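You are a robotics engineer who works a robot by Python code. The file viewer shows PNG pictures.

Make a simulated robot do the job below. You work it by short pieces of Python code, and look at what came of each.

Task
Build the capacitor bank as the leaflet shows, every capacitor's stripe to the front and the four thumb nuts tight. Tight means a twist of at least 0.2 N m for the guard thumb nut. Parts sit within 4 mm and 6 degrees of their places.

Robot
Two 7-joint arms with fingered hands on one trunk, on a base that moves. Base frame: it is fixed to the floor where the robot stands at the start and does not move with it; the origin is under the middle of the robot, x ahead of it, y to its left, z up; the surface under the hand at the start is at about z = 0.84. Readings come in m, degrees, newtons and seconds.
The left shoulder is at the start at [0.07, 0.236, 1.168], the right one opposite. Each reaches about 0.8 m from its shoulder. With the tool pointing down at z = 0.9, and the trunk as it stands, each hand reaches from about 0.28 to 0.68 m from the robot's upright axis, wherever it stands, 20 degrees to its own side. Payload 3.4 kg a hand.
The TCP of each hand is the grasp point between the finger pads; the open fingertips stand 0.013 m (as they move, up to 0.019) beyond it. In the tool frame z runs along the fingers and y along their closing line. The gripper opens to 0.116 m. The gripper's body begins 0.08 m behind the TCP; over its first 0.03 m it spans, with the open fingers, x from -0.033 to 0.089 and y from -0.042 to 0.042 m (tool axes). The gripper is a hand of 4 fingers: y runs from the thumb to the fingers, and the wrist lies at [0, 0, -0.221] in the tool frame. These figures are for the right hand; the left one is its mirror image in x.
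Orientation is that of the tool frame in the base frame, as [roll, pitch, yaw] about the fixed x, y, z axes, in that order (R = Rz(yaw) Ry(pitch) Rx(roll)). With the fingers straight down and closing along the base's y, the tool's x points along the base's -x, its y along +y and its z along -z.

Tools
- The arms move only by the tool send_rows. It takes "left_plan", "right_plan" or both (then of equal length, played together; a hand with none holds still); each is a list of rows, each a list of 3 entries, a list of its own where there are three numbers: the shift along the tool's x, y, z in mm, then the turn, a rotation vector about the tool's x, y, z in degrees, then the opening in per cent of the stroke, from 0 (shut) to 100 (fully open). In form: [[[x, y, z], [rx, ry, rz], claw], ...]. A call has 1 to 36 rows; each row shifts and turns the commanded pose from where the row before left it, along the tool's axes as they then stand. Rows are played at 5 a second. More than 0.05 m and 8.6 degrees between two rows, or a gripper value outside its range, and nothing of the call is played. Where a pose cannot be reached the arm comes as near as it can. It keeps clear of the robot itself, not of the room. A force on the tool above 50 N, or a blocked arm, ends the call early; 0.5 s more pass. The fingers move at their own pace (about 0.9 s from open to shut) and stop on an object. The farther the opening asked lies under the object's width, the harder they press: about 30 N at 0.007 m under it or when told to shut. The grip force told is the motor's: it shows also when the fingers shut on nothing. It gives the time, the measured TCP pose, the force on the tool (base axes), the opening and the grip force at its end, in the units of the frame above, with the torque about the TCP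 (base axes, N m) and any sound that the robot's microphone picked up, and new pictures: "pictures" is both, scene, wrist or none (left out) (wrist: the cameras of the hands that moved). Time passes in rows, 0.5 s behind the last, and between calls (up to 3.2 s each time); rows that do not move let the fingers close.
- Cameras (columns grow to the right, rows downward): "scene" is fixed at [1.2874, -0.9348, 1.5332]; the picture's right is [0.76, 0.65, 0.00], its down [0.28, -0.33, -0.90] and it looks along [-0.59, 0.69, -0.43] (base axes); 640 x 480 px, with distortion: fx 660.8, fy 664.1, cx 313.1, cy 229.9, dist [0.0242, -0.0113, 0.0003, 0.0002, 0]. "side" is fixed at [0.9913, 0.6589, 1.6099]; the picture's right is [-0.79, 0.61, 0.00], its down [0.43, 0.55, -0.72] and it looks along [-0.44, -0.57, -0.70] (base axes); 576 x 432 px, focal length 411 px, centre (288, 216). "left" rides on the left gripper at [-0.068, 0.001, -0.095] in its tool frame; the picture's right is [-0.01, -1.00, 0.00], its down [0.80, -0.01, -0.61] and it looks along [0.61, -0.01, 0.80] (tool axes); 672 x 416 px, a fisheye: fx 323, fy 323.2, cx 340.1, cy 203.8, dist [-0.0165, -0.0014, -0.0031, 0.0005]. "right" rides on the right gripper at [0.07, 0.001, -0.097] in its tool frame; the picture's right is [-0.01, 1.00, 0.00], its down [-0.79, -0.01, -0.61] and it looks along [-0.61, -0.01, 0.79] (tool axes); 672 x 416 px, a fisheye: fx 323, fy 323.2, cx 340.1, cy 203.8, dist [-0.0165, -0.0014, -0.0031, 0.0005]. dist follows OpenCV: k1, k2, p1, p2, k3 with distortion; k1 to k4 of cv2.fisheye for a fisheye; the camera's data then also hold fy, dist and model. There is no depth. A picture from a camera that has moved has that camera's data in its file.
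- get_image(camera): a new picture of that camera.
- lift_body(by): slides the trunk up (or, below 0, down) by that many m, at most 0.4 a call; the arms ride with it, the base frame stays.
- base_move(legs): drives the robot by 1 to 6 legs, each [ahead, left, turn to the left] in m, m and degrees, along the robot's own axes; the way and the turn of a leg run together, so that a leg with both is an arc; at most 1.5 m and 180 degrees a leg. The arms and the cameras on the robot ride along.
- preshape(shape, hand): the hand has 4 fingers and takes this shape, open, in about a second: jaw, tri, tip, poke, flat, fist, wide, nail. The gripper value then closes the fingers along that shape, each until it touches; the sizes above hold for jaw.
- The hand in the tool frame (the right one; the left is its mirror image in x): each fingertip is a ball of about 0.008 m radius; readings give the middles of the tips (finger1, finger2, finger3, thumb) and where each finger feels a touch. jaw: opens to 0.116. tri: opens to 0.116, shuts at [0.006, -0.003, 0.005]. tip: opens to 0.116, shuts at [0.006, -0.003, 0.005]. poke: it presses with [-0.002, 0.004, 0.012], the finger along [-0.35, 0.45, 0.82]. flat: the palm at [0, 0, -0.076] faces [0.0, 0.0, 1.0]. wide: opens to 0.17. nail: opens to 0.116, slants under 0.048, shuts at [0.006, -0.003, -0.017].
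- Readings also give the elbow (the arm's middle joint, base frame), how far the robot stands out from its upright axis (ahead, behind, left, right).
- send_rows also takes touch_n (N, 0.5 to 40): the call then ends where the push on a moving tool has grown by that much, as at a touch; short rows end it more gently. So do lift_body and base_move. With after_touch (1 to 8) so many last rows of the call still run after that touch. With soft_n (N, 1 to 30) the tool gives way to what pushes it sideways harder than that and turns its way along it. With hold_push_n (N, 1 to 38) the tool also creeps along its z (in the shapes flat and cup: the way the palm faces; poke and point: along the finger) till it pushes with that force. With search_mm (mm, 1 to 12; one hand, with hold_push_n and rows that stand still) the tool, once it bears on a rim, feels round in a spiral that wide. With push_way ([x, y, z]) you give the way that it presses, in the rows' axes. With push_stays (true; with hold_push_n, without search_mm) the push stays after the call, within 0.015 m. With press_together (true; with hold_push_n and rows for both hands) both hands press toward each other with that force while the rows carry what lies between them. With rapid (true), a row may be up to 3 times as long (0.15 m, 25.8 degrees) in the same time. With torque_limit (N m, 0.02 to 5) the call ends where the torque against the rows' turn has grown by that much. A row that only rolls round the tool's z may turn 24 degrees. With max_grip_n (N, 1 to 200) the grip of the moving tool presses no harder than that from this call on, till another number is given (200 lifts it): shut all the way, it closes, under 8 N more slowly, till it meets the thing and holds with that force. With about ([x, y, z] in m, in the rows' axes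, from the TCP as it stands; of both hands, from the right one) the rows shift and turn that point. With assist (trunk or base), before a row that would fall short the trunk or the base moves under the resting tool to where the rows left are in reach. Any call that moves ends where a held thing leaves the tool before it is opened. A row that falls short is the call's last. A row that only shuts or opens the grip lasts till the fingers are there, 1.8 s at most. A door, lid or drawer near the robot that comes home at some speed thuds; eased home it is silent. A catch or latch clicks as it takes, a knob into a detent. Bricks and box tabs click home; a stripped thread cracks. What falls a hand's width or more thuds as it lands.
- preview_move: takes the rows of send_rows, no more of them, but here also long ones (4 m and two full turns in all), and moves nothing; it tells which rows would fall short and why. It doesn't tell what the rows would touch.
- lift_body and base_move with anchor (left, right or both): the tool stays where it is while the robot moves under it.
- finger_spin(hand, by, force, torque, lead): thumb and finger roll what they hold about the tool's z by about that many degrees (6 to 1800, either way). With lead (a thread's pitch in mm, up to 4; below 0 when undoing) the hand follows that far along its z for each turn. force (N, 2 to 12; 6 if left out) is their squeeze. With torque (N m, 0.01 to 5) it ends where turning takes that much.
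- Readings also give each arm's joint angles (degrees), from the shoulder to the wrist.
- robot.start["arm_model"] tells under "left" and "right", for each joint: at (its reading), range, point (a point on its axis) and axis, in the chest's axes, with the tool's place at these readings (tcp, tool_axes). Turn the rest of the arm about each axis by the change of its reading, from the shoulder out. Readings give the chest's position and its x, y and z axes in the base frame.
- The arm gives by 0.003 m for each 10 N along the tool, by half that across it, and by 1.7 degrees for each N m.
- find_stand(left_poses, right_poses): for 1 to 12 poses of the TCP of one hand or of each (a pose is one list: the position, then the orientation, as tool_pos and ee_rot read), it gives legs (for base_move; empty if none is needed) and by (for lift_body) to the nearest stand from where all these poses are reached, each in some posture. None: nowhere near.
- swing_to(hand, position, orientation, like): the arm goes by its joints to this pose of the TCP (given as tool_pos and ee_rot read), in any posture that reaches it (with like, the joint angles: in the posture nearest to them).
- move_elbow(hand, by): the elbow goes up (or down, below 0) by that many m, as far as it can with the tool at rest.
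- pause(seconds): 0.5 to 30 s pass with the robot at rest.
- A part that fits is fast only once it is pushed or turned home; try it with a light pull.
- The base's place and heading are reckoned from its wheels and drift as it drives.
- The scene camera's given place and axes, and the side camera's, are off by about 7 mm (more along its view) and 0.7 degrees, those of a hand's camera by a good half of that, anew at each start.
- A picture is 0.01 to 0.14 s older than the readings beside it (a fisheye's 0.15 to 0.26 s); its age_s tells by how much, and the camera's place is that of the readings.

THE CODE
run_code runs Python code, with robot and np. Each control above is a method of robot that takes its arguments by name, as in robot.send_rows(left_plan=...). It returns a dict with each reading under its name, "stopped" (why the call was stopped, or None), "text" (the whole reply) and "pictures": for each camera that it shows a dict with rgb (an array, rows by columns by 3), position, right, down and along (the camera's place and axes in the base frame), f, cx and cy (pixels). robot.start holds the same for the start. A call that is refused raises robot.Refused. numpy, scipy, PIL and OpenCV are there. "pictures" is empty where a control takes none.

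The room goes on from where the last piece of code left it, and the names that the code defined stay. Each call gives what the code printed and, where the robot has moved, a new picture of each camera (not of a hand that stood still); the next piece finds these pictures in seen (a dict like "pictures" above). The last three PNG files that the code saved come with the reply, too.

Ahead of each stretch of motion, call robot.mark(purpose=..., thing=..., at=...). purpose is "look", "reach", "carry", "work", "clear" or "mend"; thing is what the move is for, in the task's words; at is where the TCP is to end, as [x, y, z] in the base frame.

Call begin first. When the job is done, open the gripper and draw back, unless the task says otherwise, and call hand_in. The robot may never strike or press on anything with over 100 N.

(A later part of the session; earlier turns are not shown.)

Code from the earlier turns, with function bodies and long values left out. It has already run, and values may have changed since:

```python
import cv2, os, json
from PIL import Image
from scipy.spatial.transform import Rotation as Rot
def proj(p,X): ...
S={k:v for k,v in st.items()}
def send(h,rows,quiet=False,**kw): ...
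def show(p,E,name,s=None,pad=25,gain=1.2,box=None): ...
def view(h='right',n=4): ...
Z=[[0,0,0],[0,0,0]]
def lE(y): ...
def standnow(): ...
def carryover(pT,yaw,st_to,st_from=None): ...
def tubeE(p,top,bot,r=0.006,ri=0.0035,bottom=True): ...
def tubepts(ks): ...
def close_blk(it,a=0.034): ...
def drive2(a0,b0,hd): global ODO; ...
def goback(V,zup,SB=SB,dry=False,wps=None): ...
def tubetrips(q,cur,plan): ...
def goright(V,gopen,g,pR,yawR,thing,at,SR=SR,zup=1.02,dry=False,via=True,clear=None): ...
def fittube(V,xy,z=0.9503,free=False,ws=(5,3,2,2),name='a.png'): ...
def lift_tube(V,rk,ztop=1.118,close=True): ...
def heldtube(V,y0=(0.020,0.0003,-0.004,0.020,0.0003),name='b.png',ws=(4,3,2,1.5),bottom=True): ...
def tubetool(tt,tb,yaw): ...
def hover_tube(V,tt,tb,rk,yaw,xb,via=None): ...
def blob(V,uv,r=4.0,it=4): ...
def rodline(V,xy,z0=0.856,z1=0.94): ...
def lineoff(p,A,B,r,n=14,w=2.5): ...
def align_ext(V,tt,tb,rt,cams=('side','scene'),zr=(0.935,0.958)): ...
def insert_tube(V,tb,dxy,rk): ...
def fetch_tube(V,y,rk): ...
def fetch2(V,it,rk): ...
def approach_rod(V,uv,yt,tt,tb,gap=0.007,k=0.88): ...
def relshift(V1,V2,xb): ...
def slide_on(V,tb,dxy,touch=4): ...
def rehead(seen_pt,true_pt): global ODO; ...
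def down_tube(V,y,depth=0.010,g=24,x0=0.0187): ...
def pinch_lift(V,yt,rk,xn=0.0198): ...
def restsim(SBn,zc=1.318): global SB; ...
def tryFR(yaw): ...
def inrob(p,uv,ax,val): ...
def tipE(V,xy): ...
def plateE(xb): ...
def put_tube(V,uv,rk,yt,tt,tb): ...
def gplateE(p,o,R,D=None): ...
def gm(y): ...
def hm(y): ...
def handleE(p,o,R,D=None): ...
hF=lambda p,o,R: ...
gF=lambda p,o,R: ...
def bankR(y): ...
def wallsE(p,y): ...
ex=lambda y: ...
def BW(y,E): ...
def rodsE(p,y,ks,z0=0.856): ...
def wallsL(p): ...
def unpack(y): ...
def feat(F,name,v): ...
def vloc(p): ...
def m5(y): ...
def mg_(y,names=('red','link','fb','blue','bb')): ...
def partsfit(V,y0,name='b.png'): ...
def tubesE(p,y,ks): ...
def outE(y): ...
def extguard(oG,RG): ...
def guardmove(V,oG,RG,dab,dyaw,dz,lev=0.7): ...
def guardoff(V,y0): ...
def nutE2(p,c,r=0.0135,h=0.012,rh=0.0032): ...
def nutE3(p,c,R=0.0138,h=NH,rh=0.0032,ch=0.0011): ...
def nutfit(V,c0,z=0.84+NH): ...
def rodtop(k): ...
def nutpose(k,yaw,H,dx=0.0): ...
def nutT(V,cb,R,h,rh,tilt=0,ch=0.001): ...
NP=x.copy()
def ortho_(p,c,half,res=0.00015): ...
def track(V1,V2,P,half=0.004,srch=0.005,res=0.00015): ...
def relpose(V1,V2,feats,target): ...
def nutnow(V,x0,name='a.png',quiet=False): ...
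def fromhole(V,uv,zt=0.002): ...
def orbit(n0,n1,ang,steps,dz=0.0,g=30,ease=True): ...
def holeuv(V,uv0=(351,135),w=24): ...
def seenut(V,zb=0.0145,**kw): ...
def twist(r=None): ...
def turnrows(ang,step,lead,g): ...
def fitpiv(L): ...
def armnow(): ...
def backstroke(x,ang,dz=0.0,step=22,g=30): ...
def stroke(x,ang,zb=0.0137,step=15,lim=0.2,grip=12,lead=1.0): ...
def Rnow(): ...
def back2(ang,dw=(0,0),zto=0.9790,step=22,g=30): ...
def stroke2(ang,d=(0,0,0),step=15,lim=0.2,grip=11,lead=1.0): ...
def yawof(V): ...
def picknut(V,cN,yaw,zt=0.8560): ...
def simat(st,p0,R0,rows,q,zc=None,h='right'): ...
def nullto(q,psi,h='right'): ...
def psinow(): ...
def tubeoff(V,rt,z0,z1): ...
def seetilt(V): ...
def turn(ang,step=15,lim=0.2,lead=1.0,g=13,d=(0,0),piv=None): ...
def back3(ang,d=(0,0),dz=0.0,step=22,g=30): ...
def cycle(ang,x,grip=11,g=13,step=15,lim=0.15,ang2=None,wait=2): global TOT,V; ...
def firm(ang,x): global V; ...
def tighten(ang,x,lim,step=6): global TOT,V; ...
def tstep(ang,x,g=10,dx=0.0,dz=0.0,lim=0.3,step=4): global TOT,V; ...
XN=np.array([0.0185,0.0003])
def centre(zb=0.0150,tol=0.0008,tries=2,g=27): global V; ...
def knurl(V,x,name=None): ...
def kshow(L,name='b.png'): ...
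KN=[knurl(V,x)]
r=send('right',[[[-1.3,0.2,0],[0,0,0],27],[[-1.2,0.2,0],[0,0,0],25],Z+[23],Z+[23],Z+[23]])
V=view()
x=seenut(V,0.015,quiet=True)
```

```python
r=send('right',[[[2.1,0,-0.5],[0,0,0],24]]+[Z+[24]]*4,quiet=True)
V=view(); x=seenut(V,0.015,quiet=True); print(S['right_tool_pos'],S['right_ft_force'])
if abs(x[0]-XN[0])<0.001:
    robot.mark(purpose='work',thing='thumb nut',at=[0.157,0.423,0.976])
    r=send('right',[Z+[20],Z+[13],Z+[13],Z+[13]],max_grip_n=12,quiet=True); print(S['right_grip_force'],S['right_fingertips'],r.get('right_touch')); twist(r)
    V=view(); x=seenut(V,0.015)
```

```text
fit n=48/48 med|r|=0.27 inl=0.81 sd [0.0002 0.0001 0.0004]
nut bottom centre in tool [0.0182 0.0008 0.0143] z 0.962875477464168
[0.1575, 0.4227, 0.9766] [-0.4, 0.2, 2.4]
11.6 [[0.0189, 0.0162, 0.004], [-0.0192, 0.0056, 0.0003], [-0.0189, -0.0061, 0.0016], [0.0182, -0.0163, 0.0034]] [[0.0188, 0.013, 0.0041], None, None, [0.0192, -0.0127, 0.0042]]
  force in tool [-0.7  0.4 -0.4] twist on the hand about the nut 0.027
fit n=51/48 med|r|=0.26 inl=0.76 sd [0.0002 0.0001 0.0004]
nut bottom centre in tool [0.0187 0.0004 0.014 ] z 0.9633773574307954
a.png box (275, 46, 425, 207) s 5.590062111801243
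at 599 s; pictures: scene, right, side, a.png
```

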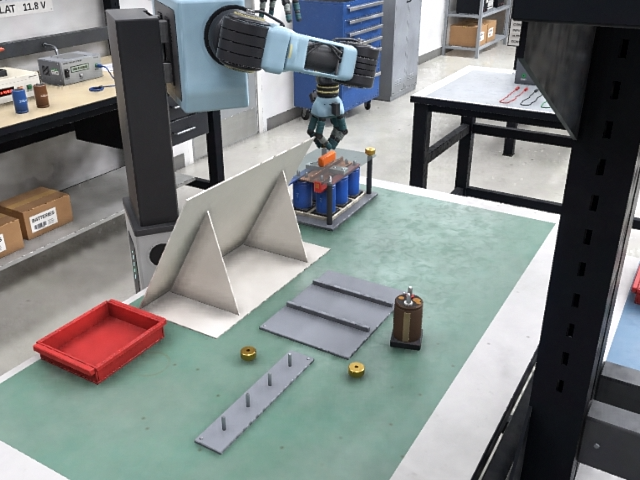

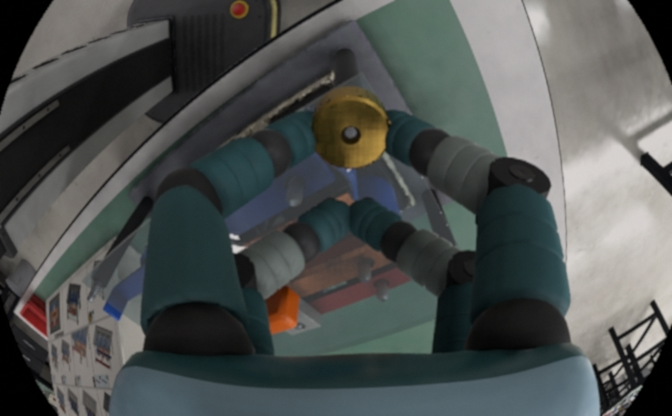

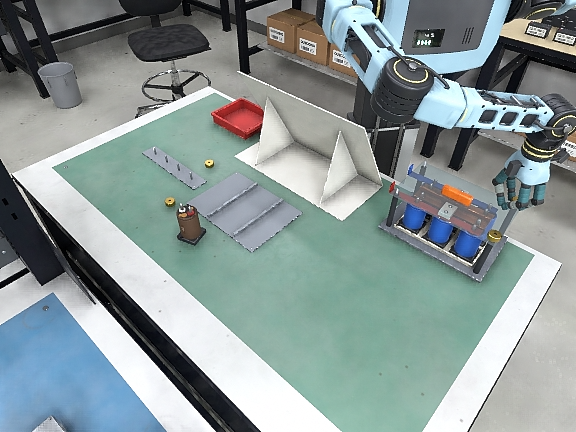

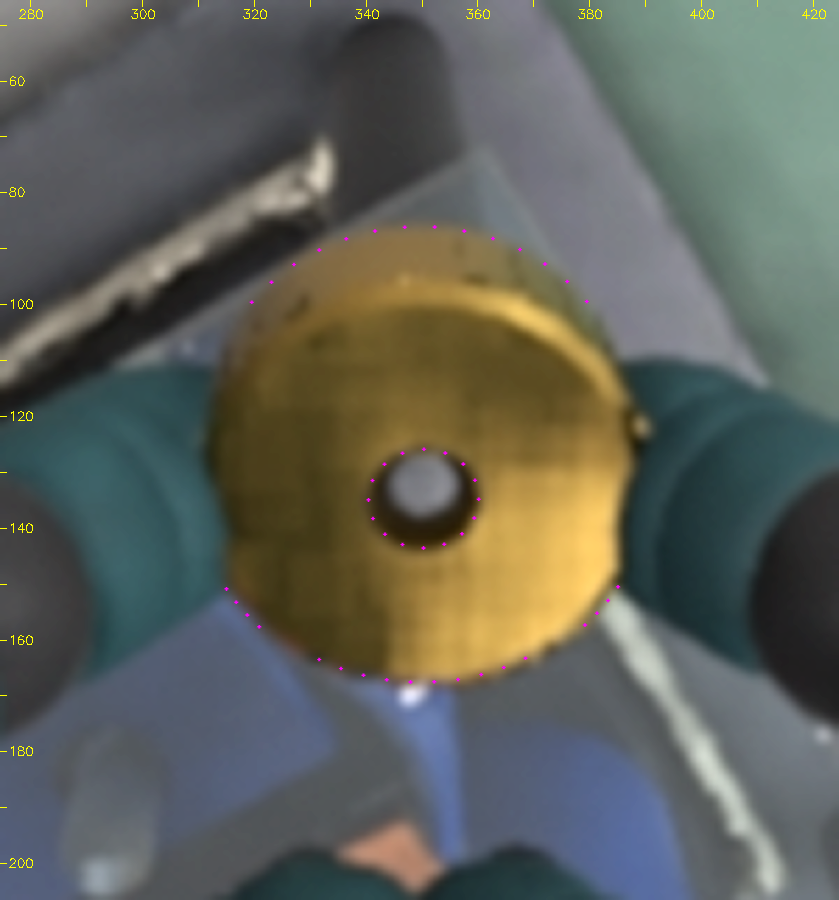

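```python
r=send('right',[Z+[10]]*3,max_grip_n=20,quiet=True); print(S['right_grip_force'],S['right_fingertips'],r.get('right_touch')); twist(r)
V=view(n=8); x=seenut(V,0.0145,quiet=True); KN=[knurl(V,x)]; VS=[V]
if abs(x[0]-XN[0])<0.0013:
    r,x=tstep(10,x,dx=(x[0]-XN[0])*500,step=2.5); KN.append(knurl(V,x)); VS.append(V); kshow(KN)
```

```text
20.1 [[0.0186, 0.0153, 0.0033], [-0.0194, 0.0049, 0.0], [-0.0195, -0.005, 0.0005], [0.0189, -0.0149, 0.0027]] [[0.0189, 0.0134, 0.0046], None, None, [0.0192, -0.0127, 0.0035]]
  force in tool [-2.7  0.  -0.2] twist on the hand about the nut -0.020
fit n=50/48 med|r|=0.30 inl=0.74 sd [0.0002 0.0001 0.0004]
nut bottom centre in tool [0.0192 0.0005 0.0138] z 0.9634809931621336
  turned 9.7 1276 None [0.1555, 0.4201, 0.9768] T [-0.04, -0.05, 0.09] q7 86.5 gf 20.1 tips [0.0186, 0.0153, 0.0033] [0.0189, -0.0149, 0.0027] [[0.0193, 0.0131, 0.0034], None, None, [0.0173, -0.013, 0.0028]]
  force in tool [-3.  -0.5  0.3] twist on the hand about the nut 0.081
fit n=50/48 med|r|=0.30 inl=0.80 sd [0.0002 0.0001 0.0004]
nut bottom centre in tool [0.0179 0.0004 0.0147] z 0.9632779160962697
a.png box (275, 47, 424, 208) s 5.590062111801243
at 601 s; pictures: scene, right, side, a.png, b.png
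```

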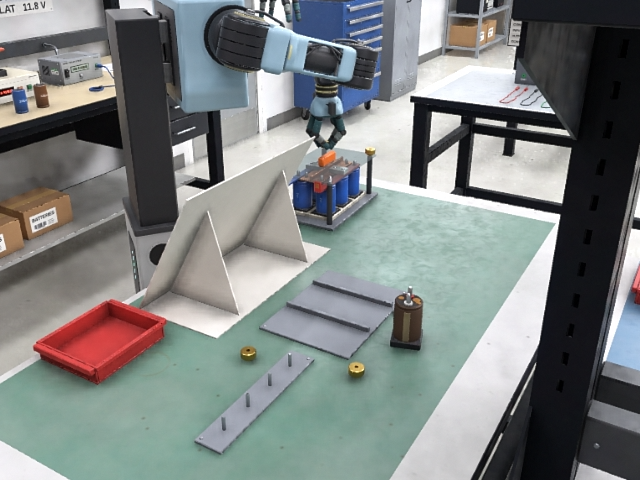

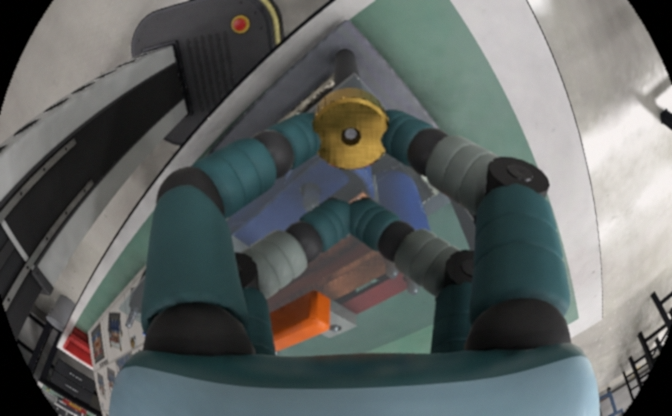

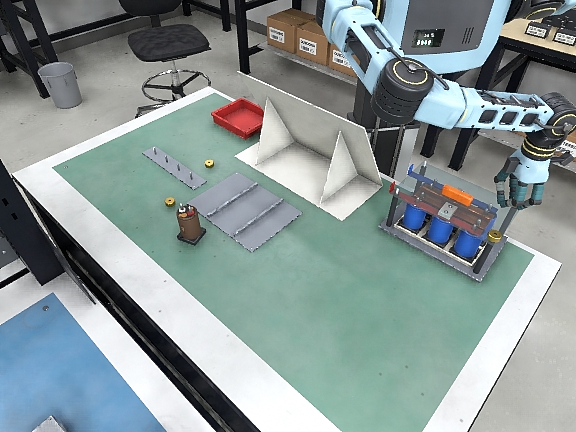

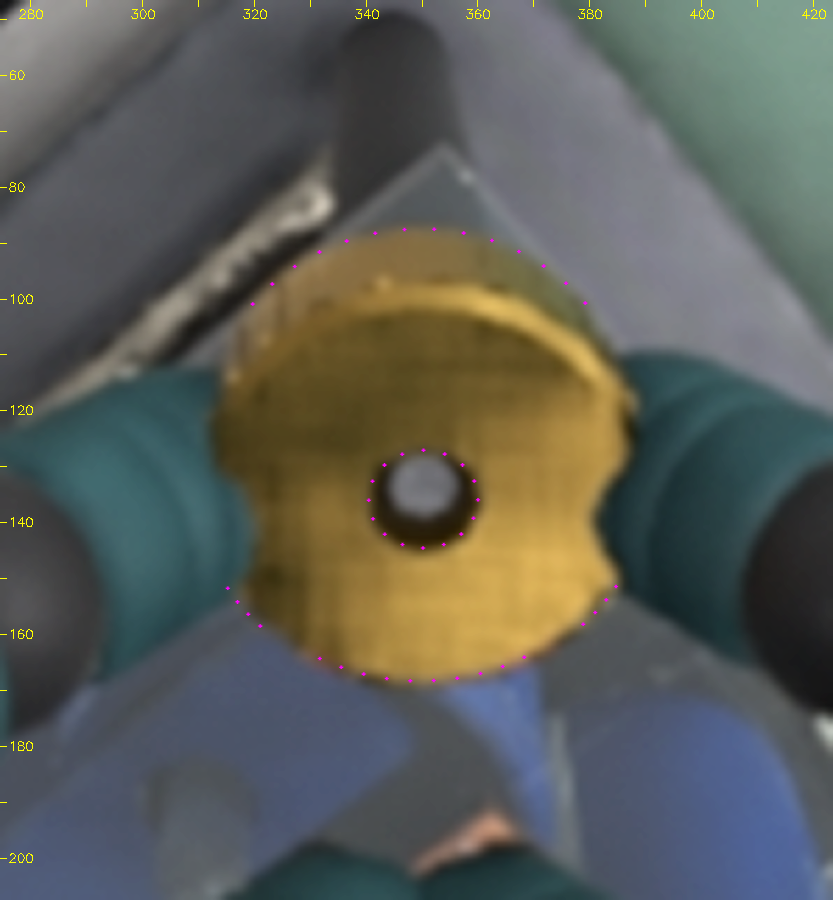

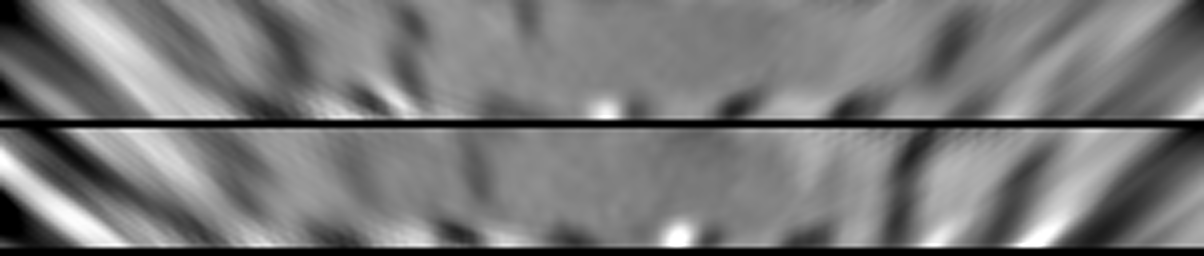

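```python
print([k for k in S if not k.startswith(('left_','right_','stopped in'))]); print(r['text'])
im=np.hstack([cv2.resize(v['rgb'][75:180,295:405],None,fx=5.5,fy=5.5,interpolation=cv2.INTER_CUBIC) for v in VS]); Image.fromarray(np.clip(im*1.5,0,255).astype(np.uint8)).save('a.png')
```

```text
['stopped', 'text', 't', 'trunk travel left (down, up)', 'robot x, y, heading', 'stands out', 'chest position', 'chest axes', 'pictures', 'arm_model', "right joints allow a turn about the tool's z of", "left joints allow a turn about the tool's z of", 'fingers rolled', 'strokes']
t: 601.0
left_tool_pos: [-0.193, 0.5899, 1.2672]
left_ee_rot: [-179.9, 0.0, -95.0]
left_ft_force: [0.4, 0.1, 0.8]
left_wrist_torque: [-0.02, 0.01, -0.04]
left_grip_width: 0.116
left_grip_force: 0.0
left_shape: jaw
left_fingertips: [[-0.0193, 0.0657, 0.0051], [0.0185, 0.0665, 0.0047], [0.0191, -0.0662, 0.0055], [-0.019, -0.0661, 0.0053]]
left_joint angles: [131.1, 82.2, -104.7, 88.9, -85.0, 116.0, -63.0]
left_elbow: [-0.3119, 0.3424, 1.3543]
right_tool_pos: [0.1555, 0.4201, 0.9768]
right_ee_rot: [180.0, 0.4, 152.5]
right_ft_force: [2.4, -1.8, -0.3]
right_wrist_torque: [-0.04, -0.05, 0.09]
right_grip_width: 0.0168
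right_grip_force: 20.1
right_shape: tip
right_fingertips: [[0.0186, 0.0153, 0.0033], [-0.0194, 0.0049, 0.0], [-0.0195, -0.005, 0.0005], [0.0189, -0.0149, 0.0027]]
right_touch: [[0.0193, 0.0131, 0.0034], -, -, [0.0173, -0.013, 0.0028]]
right_joint angles: [74.7, -5.1, -95.5, 77.2, 75.9, -83.1, 86.5]
right_elbow: [0.397, 0.2365, 1.2439]
right joints allow a turn about the tool's z of: [90.0, -260.0]
trunk travel left (down, up): [-0.825, 0.115]
robot x, y, heading: [0.0916, 0.0177, 64.9]
stands out: [0.493, 0.263, 0.581, 0.291]
chest position: [0.0921, 0.022, 1.318]
chest axes: [[0.4202, 0.9074, -0.0022], [-0.9074, 0.4202, -0.0016], [-0.0005, 0.0027, 1.0]]
at 601 s; pictures: a.png
```

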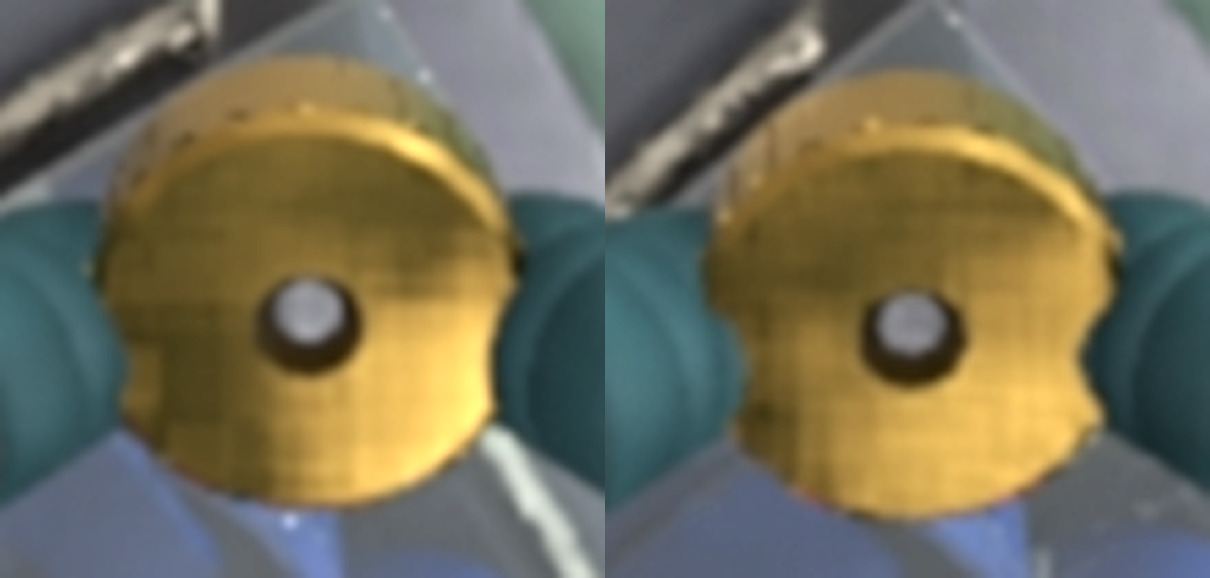

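```python
r,x=tstep(7.5,x,dx=0,step=2.5); KN.append(knurl(V,x)); VS.append(V)
if abs(x[0]-XN[0])<0.0015 and r['twist']<0.25:
    r,x=tstep(7.5,x,dx=(x[0]-XN[0])*400,step=2.5); KN.append(knurl(V,x)); VS.append(V)
kshow(KN)
```

```text
turned 7.3 1283 None [0.152, 0.4192, 0.9764] T [-0.01, -0.03, 0.11] q7 94.3 gf 20.1 tips [0.0186, 0.0153, 0.0033] [0.0189, -0.0149, 0.0027] [[0.0183, 0.014, 0.0042], None, None, [0.018, -0.013, 0.003]]
  force in tool [-1.3  1.8  0.1] twist on the hand about the nut 0.143
fit n=51/48 med|r|=0.33 inl=0.80 sd [0.0002 0.0001 0.0004]
nut bottom centre in tool [0.0166 0.0005 0.0147] z 0.9627246447872662
a.png box (275, 50, 424, 211) s 5.590062111801243
at 602 s; pictures: scene, right, side, a.png, b.png
```

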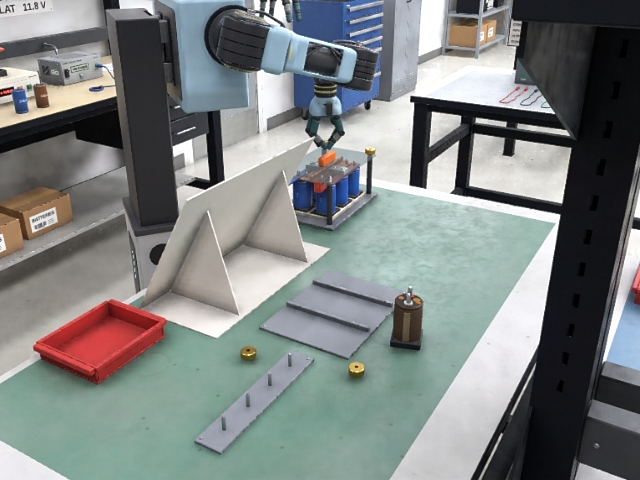

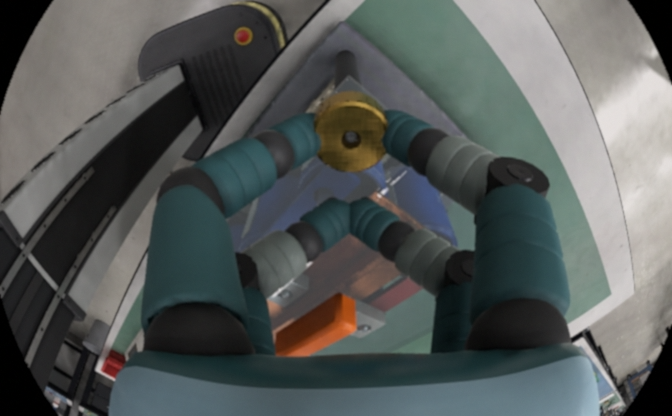

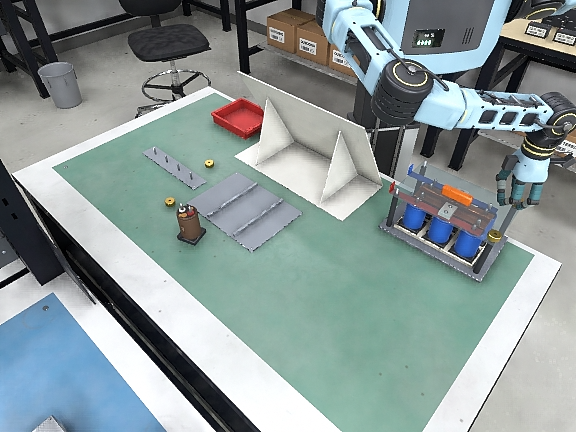

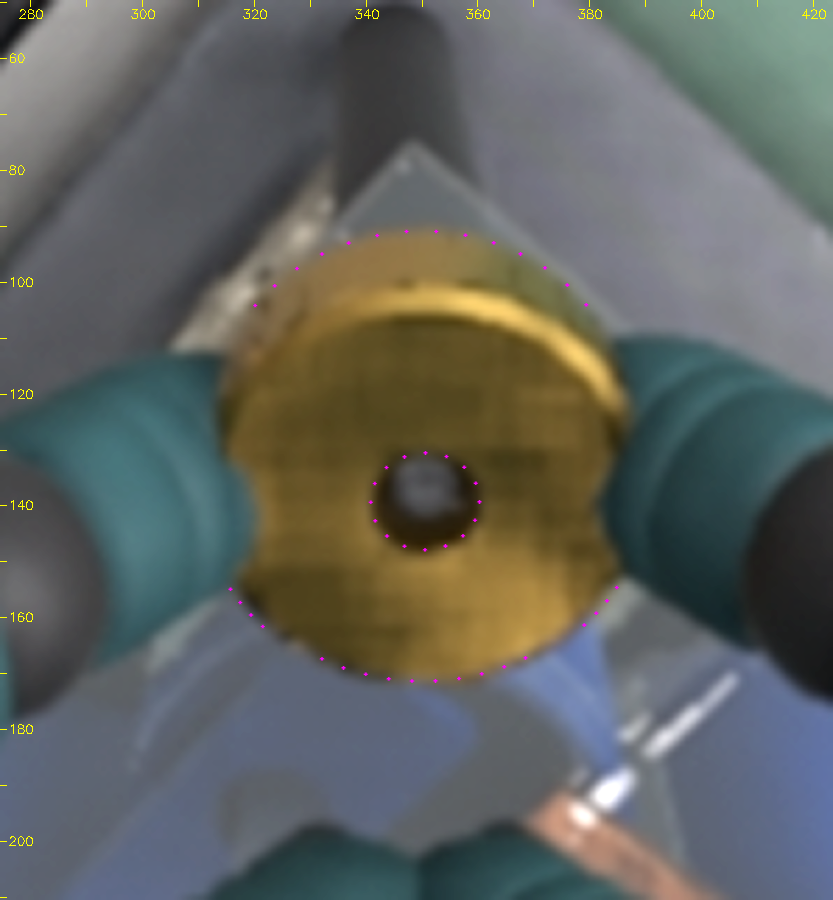

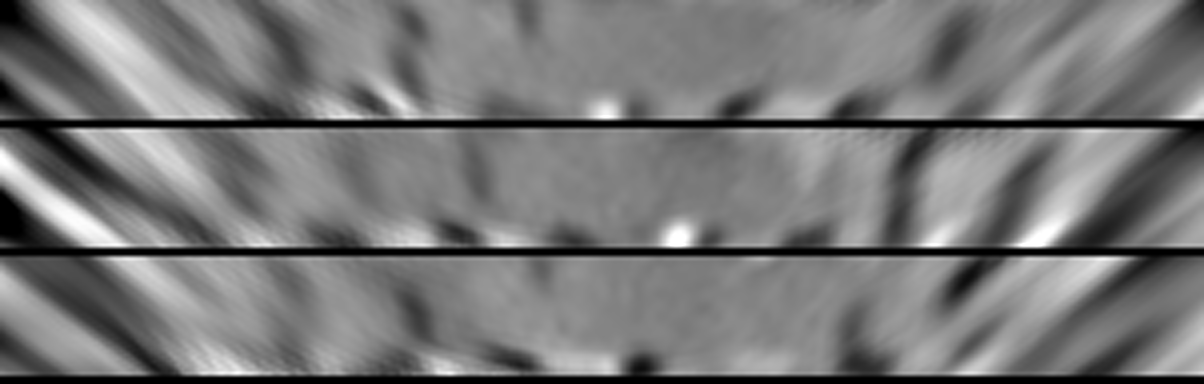

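```python
r,x=tstep(7.5,x,dx=-1.6,step=2.5); KN.append(knurl(V,x)); VS.append(V)
if abs(x[0]-XN[0])<0.0025 and r['twist']<0.25 and abs(np.linalg.norm(S['right_ft_force']))<8:
    r,x=tstep(7.5,x,dx=(x[0]-XN[0])*500,step=2.5); KN.append(knurl(V,x)); VS.append(V)
kshow(KN)
```

```text
turned 7.4 1291 None [0.152, 0.4154, 0.9761] T [0.0, -0.02, 0.17] q7 102.5 gf 20.1 tips [0.0184, 0.0161, 0.0044] [0.0174, -0.0134, 0.0022] [[0.0181, 0.0139, 0.0039], None, None, [0.018, -0.0121, 0.0029]]
  force in tool [ 1.9  2.5 -0.3] twist on the hand about the nut 0.216
fit n=51/48 med|r|=0.25 inl=0.84 sd [0.0002 0.0001 0.0004]
nut bottom centre in tool [0.0166 0.0012 0.0153] z 0.9626904129813374
a.png box (277, 50, 426, 210) s 5.625
  turned 7.4 1298 None [0.1518, 0.4124, 0.9762] T [-0.03, -0.02, 0.11] q7 110.1 gf 20.5 tips [0.019, 0.0145, 0.0047] [0.0175, -0.0138, 0.0031] [[0.0191, 0.013, 0.0037], None, None, [0.0189, -0.012, 0.0028]]
  force in tool [-5.4  0.   0.1] twist on the hand about the nut 0.110
fit n=47/48 med|r|=0.28 inl=0.94 sd [0.0002 0.0001 0.0004]
nut bottom centre in tool [0.0209 0.0007 0.0142] z 0.962321257853823
a.png box (275, 40, 426, 202) s 5.555555555555555
at 605 s; pictures: scene, right, side, a.png, b.png
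```

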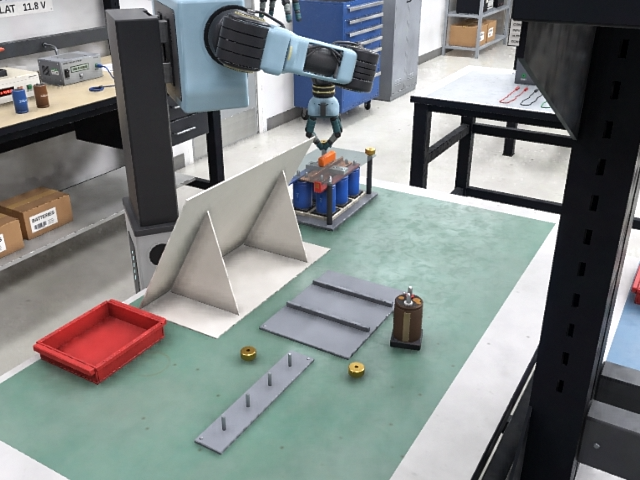

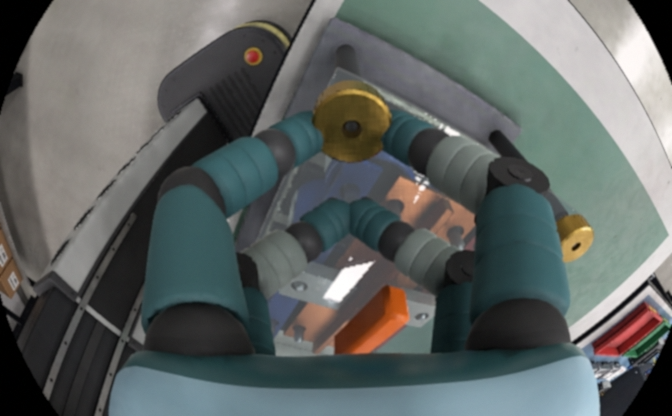

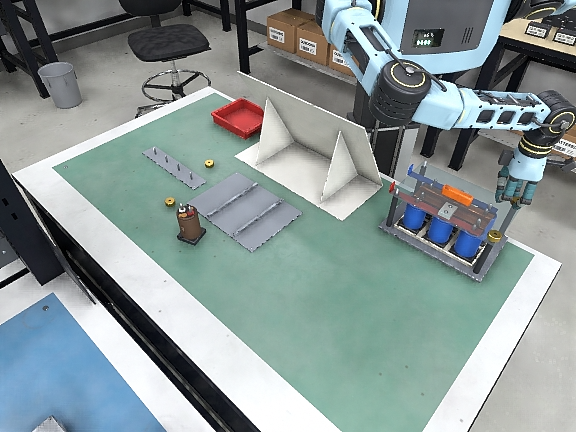

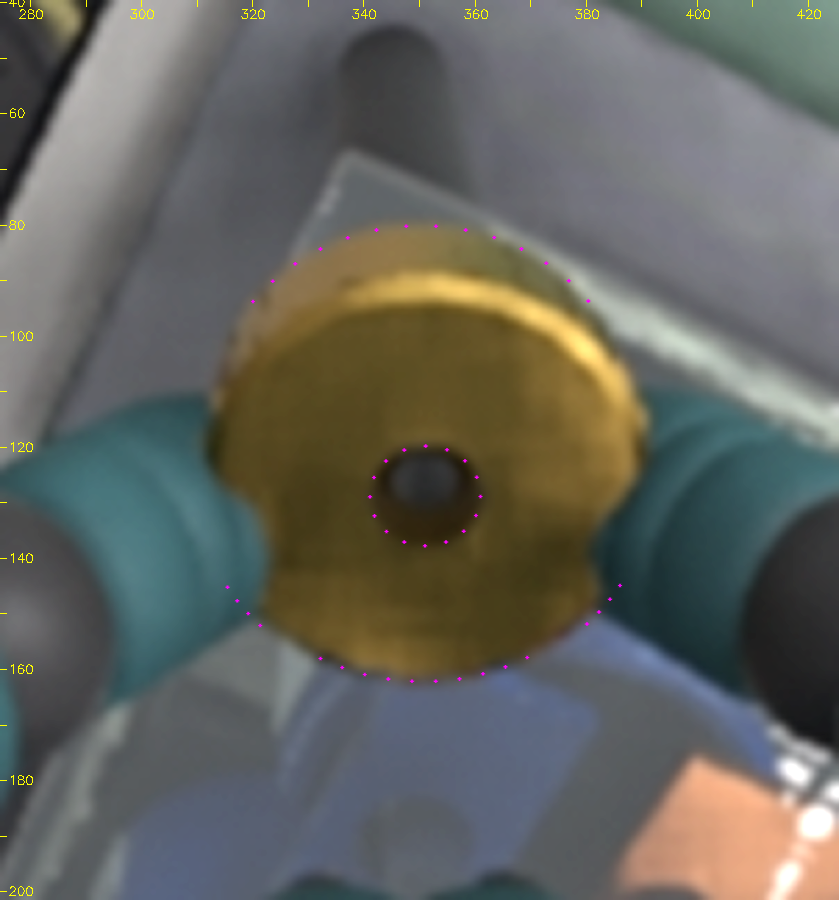

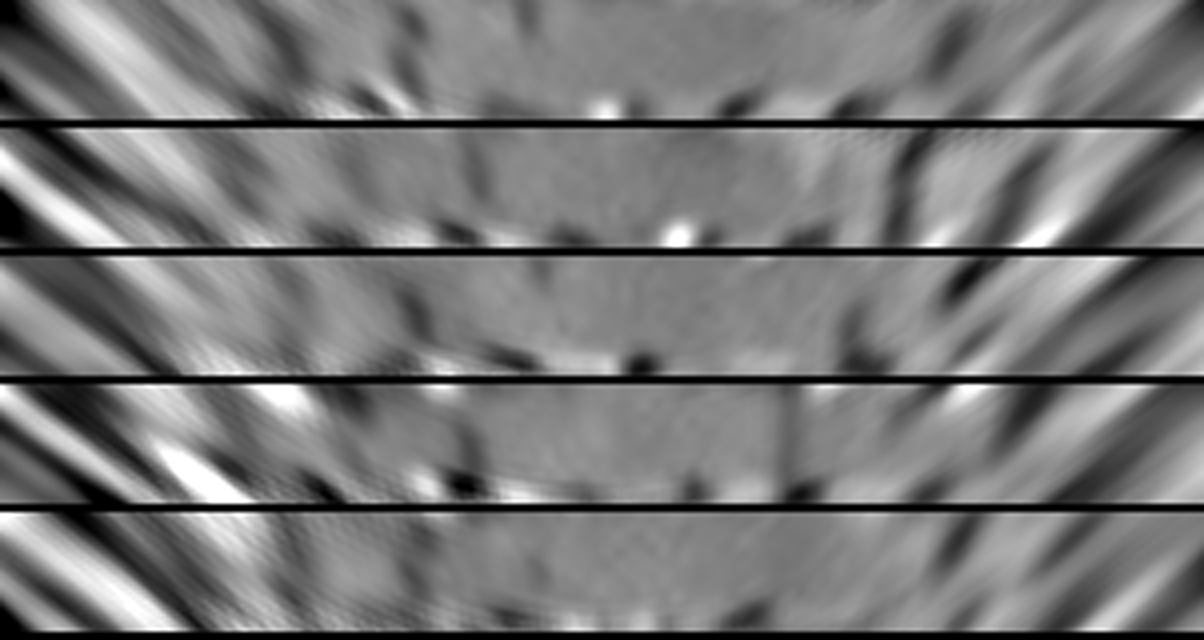

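```python
r=back3(120,(0.0019,0.0002),dz=-0.0018)
r=send('right',[Z+[30]]*2,quiet=True)
V=view(); x=seenut(V,0.016,quiet=True)
d=np.r_[(x[:2]-XN)*0.8,np.clip((x[2]-0.0156)*0.7,-0.001,0.0012)]*1000; print(d); assert abs(d).max()<3
r=send('right',[[[*map(float,d)],[0,0,0],20]]+[Z+[13]]*4,max_grip_n=11,quiet=True); print(S['right_grip_force'],S['right_fingertips'],r.get('right_touch')); twist(r)
V=view(n=8); x=seenut(V,0.015)
```

```text
back None [0.1435, 0.4504, 0.9795] [-179.9, 0.1, -110.2] [0.8, 0.1, 0.0] q [77.5, -11.4, -97.8, 65.9, 80.6, -80.3, -15.8] None
fit n=51/48 med|r|=0.16 inl=0.90 sd [0.0001 0.0001 0.0003]
nut bottom centre in tool [ 0.0193 -0.0027  0.0182] z 0.9617399401546137
[ 0.6053 -2.4108  1.2   ]
10.7 [[0.0189, 0.0191, 0.0057], [-0.0188, 0.007, 0.0002], [-0.0189, -0.0059, 0.0006], [0.0191, -0.018, 0.0043]] [[0.0201, 0.014, 0.0052], None, None, [0.0198, -0.0132, 0.004]]
  force in tool [-1.   0.6 -0. ] twist on the hand about the nut 0.042
fit n=51/48 med|r|=0.19 inl=0.76 sd [0.0001 0.0001 0.0003]
nut bottom centre in tool [0.0192 0.0004 0.016 ] z 0.962459619039314
a.png box (275, 43, 424, 203) s 5.625
at 610 s; pictures: scene, right, side, a.png
```

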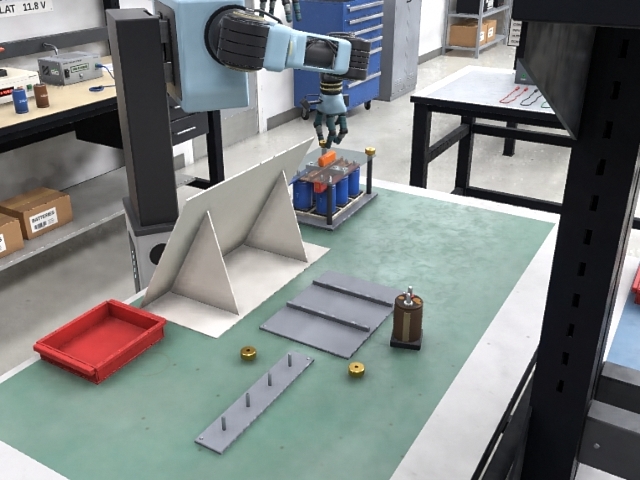

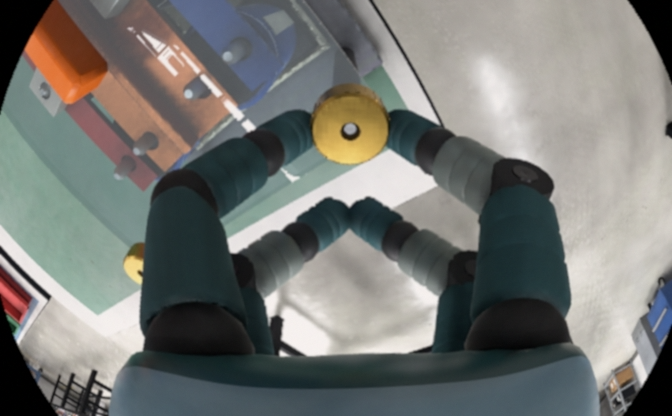

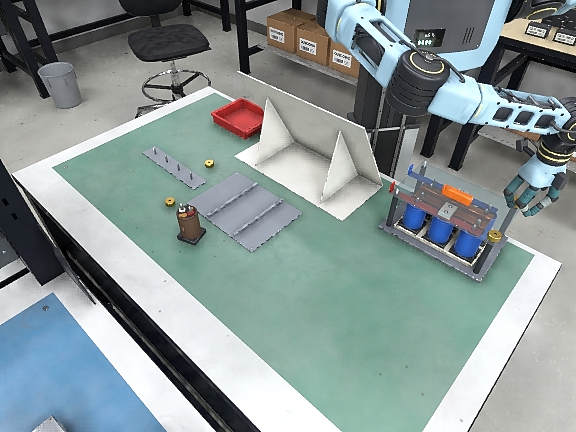

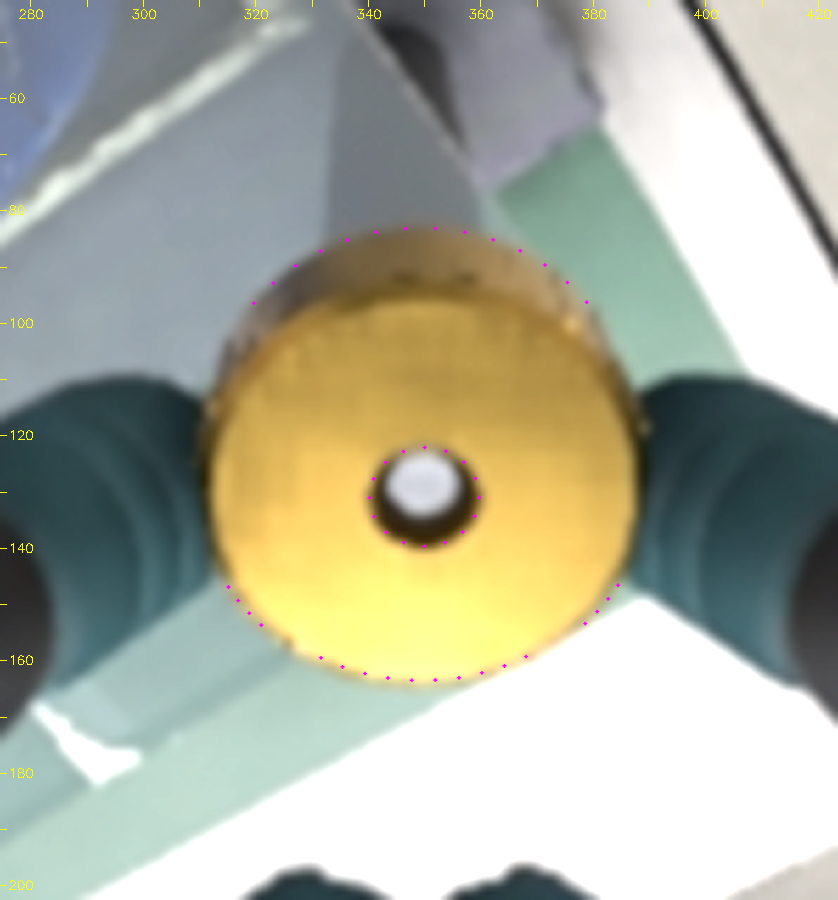

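```python
r=send('right',[[[0.5,0,0.7],[0,0,0],5]]+[Z+[5]]*3,max_grip_n=30,quiet=True); print(S['right_grip_force'],S['right_fingertips'],r.get('right_touch')); twist(r)
V=view(n=8); x=seenut(V,0.0155,quiet=True); KN=[knurl(V,x)]; VS=[V]
if abs(x[0]-XN[0])<0.0015 and S['right_fingertips'][0][1]-S['right_fingertips'][3][1]>0.033:
    r,x=tstep(10,x,g=5,dx=(x[0]-XN[0])*500,step=2.5); KN.append(knurl(V,x)); VS.append(V); kshow(KN)
```

```text
30.2 [[0.0191, 0.0179, 0.0039], [-0.019, 0.0049, 0.0001], [-0.019, -0.005, 0.0004], [0.0178, -0.0171, 0.0028]] [[0.0199, 0.0134, 0.0046], None, None, [0.0207, -0.0135, 0.0029]]
  force in tool [-3.4  0.2 -0.2] twist on the hand about the nut 0.074
fit n=50/48 med|r|=0.19 inl=0.78 sd [0.0001 0.0001 0.0004]
nut bottom centre in tool [0.02   0.0007 0.0152] z 0.9629122391703845
  turned 9.6 1308 None [0.1497, 0.447, 0.9776] T [0.08, 0.06, 0.11] q7 -5.4 gf 30.5 tips [0.0193, 0.018, 0.0056] [0.0178, -0.0171, 0.0028] [[0.0198, 0.0141, 0.0048], None, None, [0.0174, -0.0115, 0.003]]
  force in tool [-3.3  3.5  0.8] twist on the hand about the nut 0.174
fit n=50/48 med|r|=0.17 inl=0.88 sd [0.0001 0.0001 0.0003]
nut bottom centre in tool [0.0187 0.0012 0.0155] z 0.9628427450253964
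a.png box (277, 44, 426, 205) s 5.590062111801243
at 613 s; pictures: scene, right, side, a.png, b.png
```

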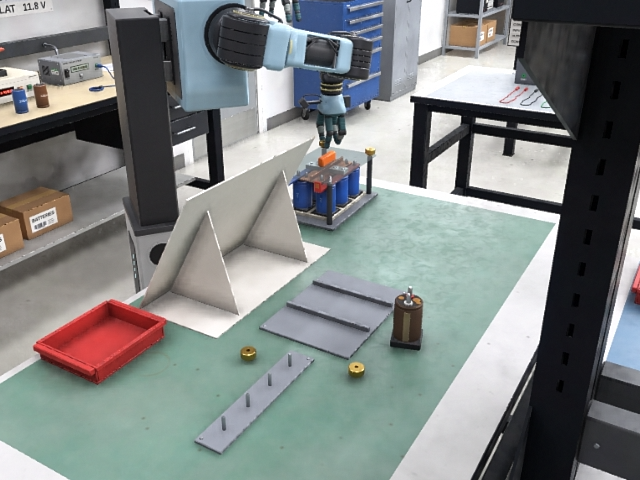

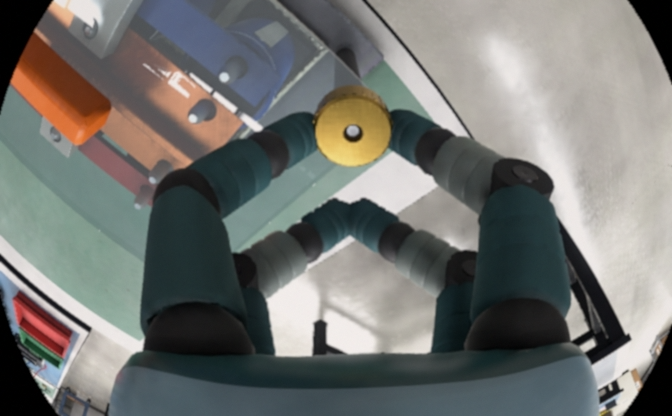

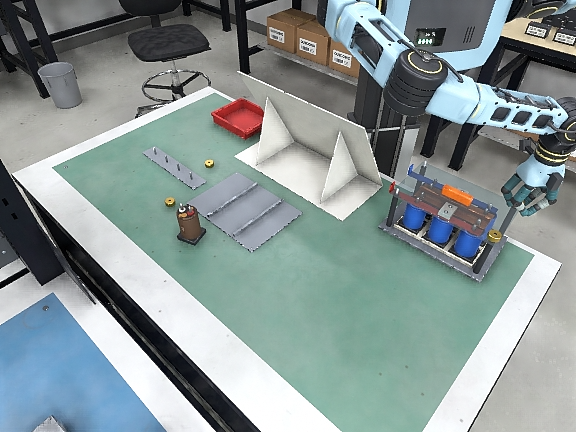

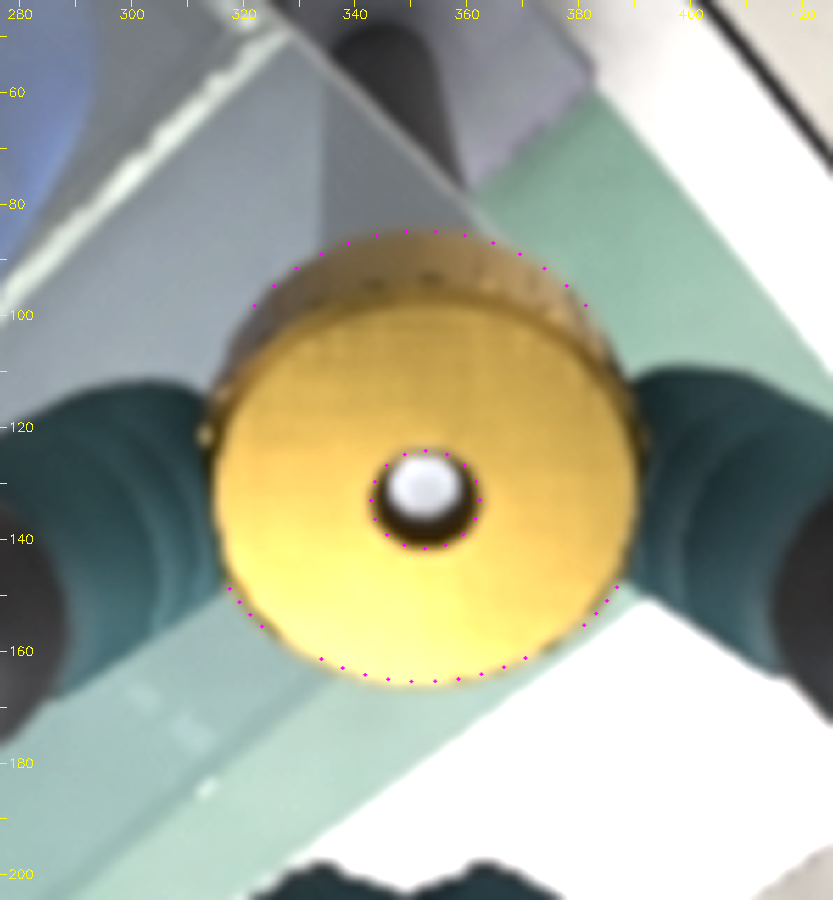

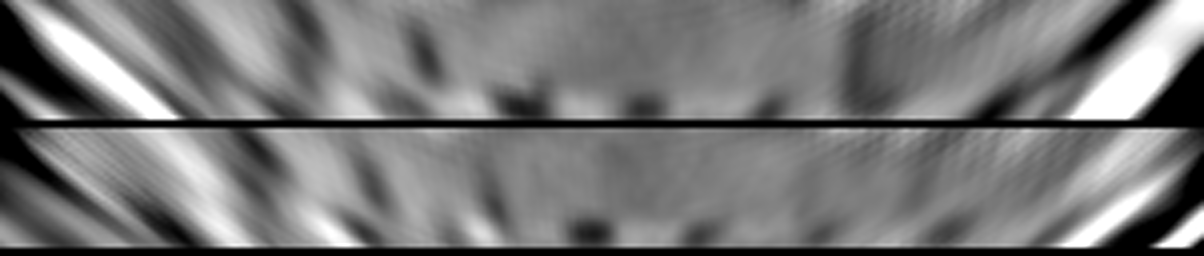

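```python
for k in range(2):
    Fx=Rnow().inv().apply(S['right_ft_force'])[0]; dx=float(np.clip(Fx*0.12+(x[0]-XN[0])*500,-0.8,0.8))
    r,x=tstep(7.5,x,g=5,dx=dx,step=2.5); KN.append(knurl(V,x)); VS.append(V)
    if abs(x[0]-XN[0])>0.0018 or r['twist']>0.26 or np.linalg.norm(S['right_ft_force'])>8: break
kshow(KN)
```

```text
turned 7.3 1315 None [0.1508, 0.4441, 0.9777] T [0.09, 0.05, 0.18] q7 2.1 gf 30.2 tips [0.0191, 0.0186, 0.005] [0.0177, -0.016, 0.0036] [[0.0178, 0.0139, 0.0055], None, None, [0.0176, -0.0118, 0.0026]]
  force in tool [-1.2  4.8 -0. ] twist on the hand about the nut 0.269
fit n=51/48 med|r|=0.15 inl=0.86 sd [0.0001 0.0001 0.0003]
nut bottom centre in tool [0.0177 0.0015 0.0158] z 0.9642472007485693
a.png box (278, 47, 427, 207) s 5.625
at 614 s; pictures: scene, right, side, a.png, b.png
```

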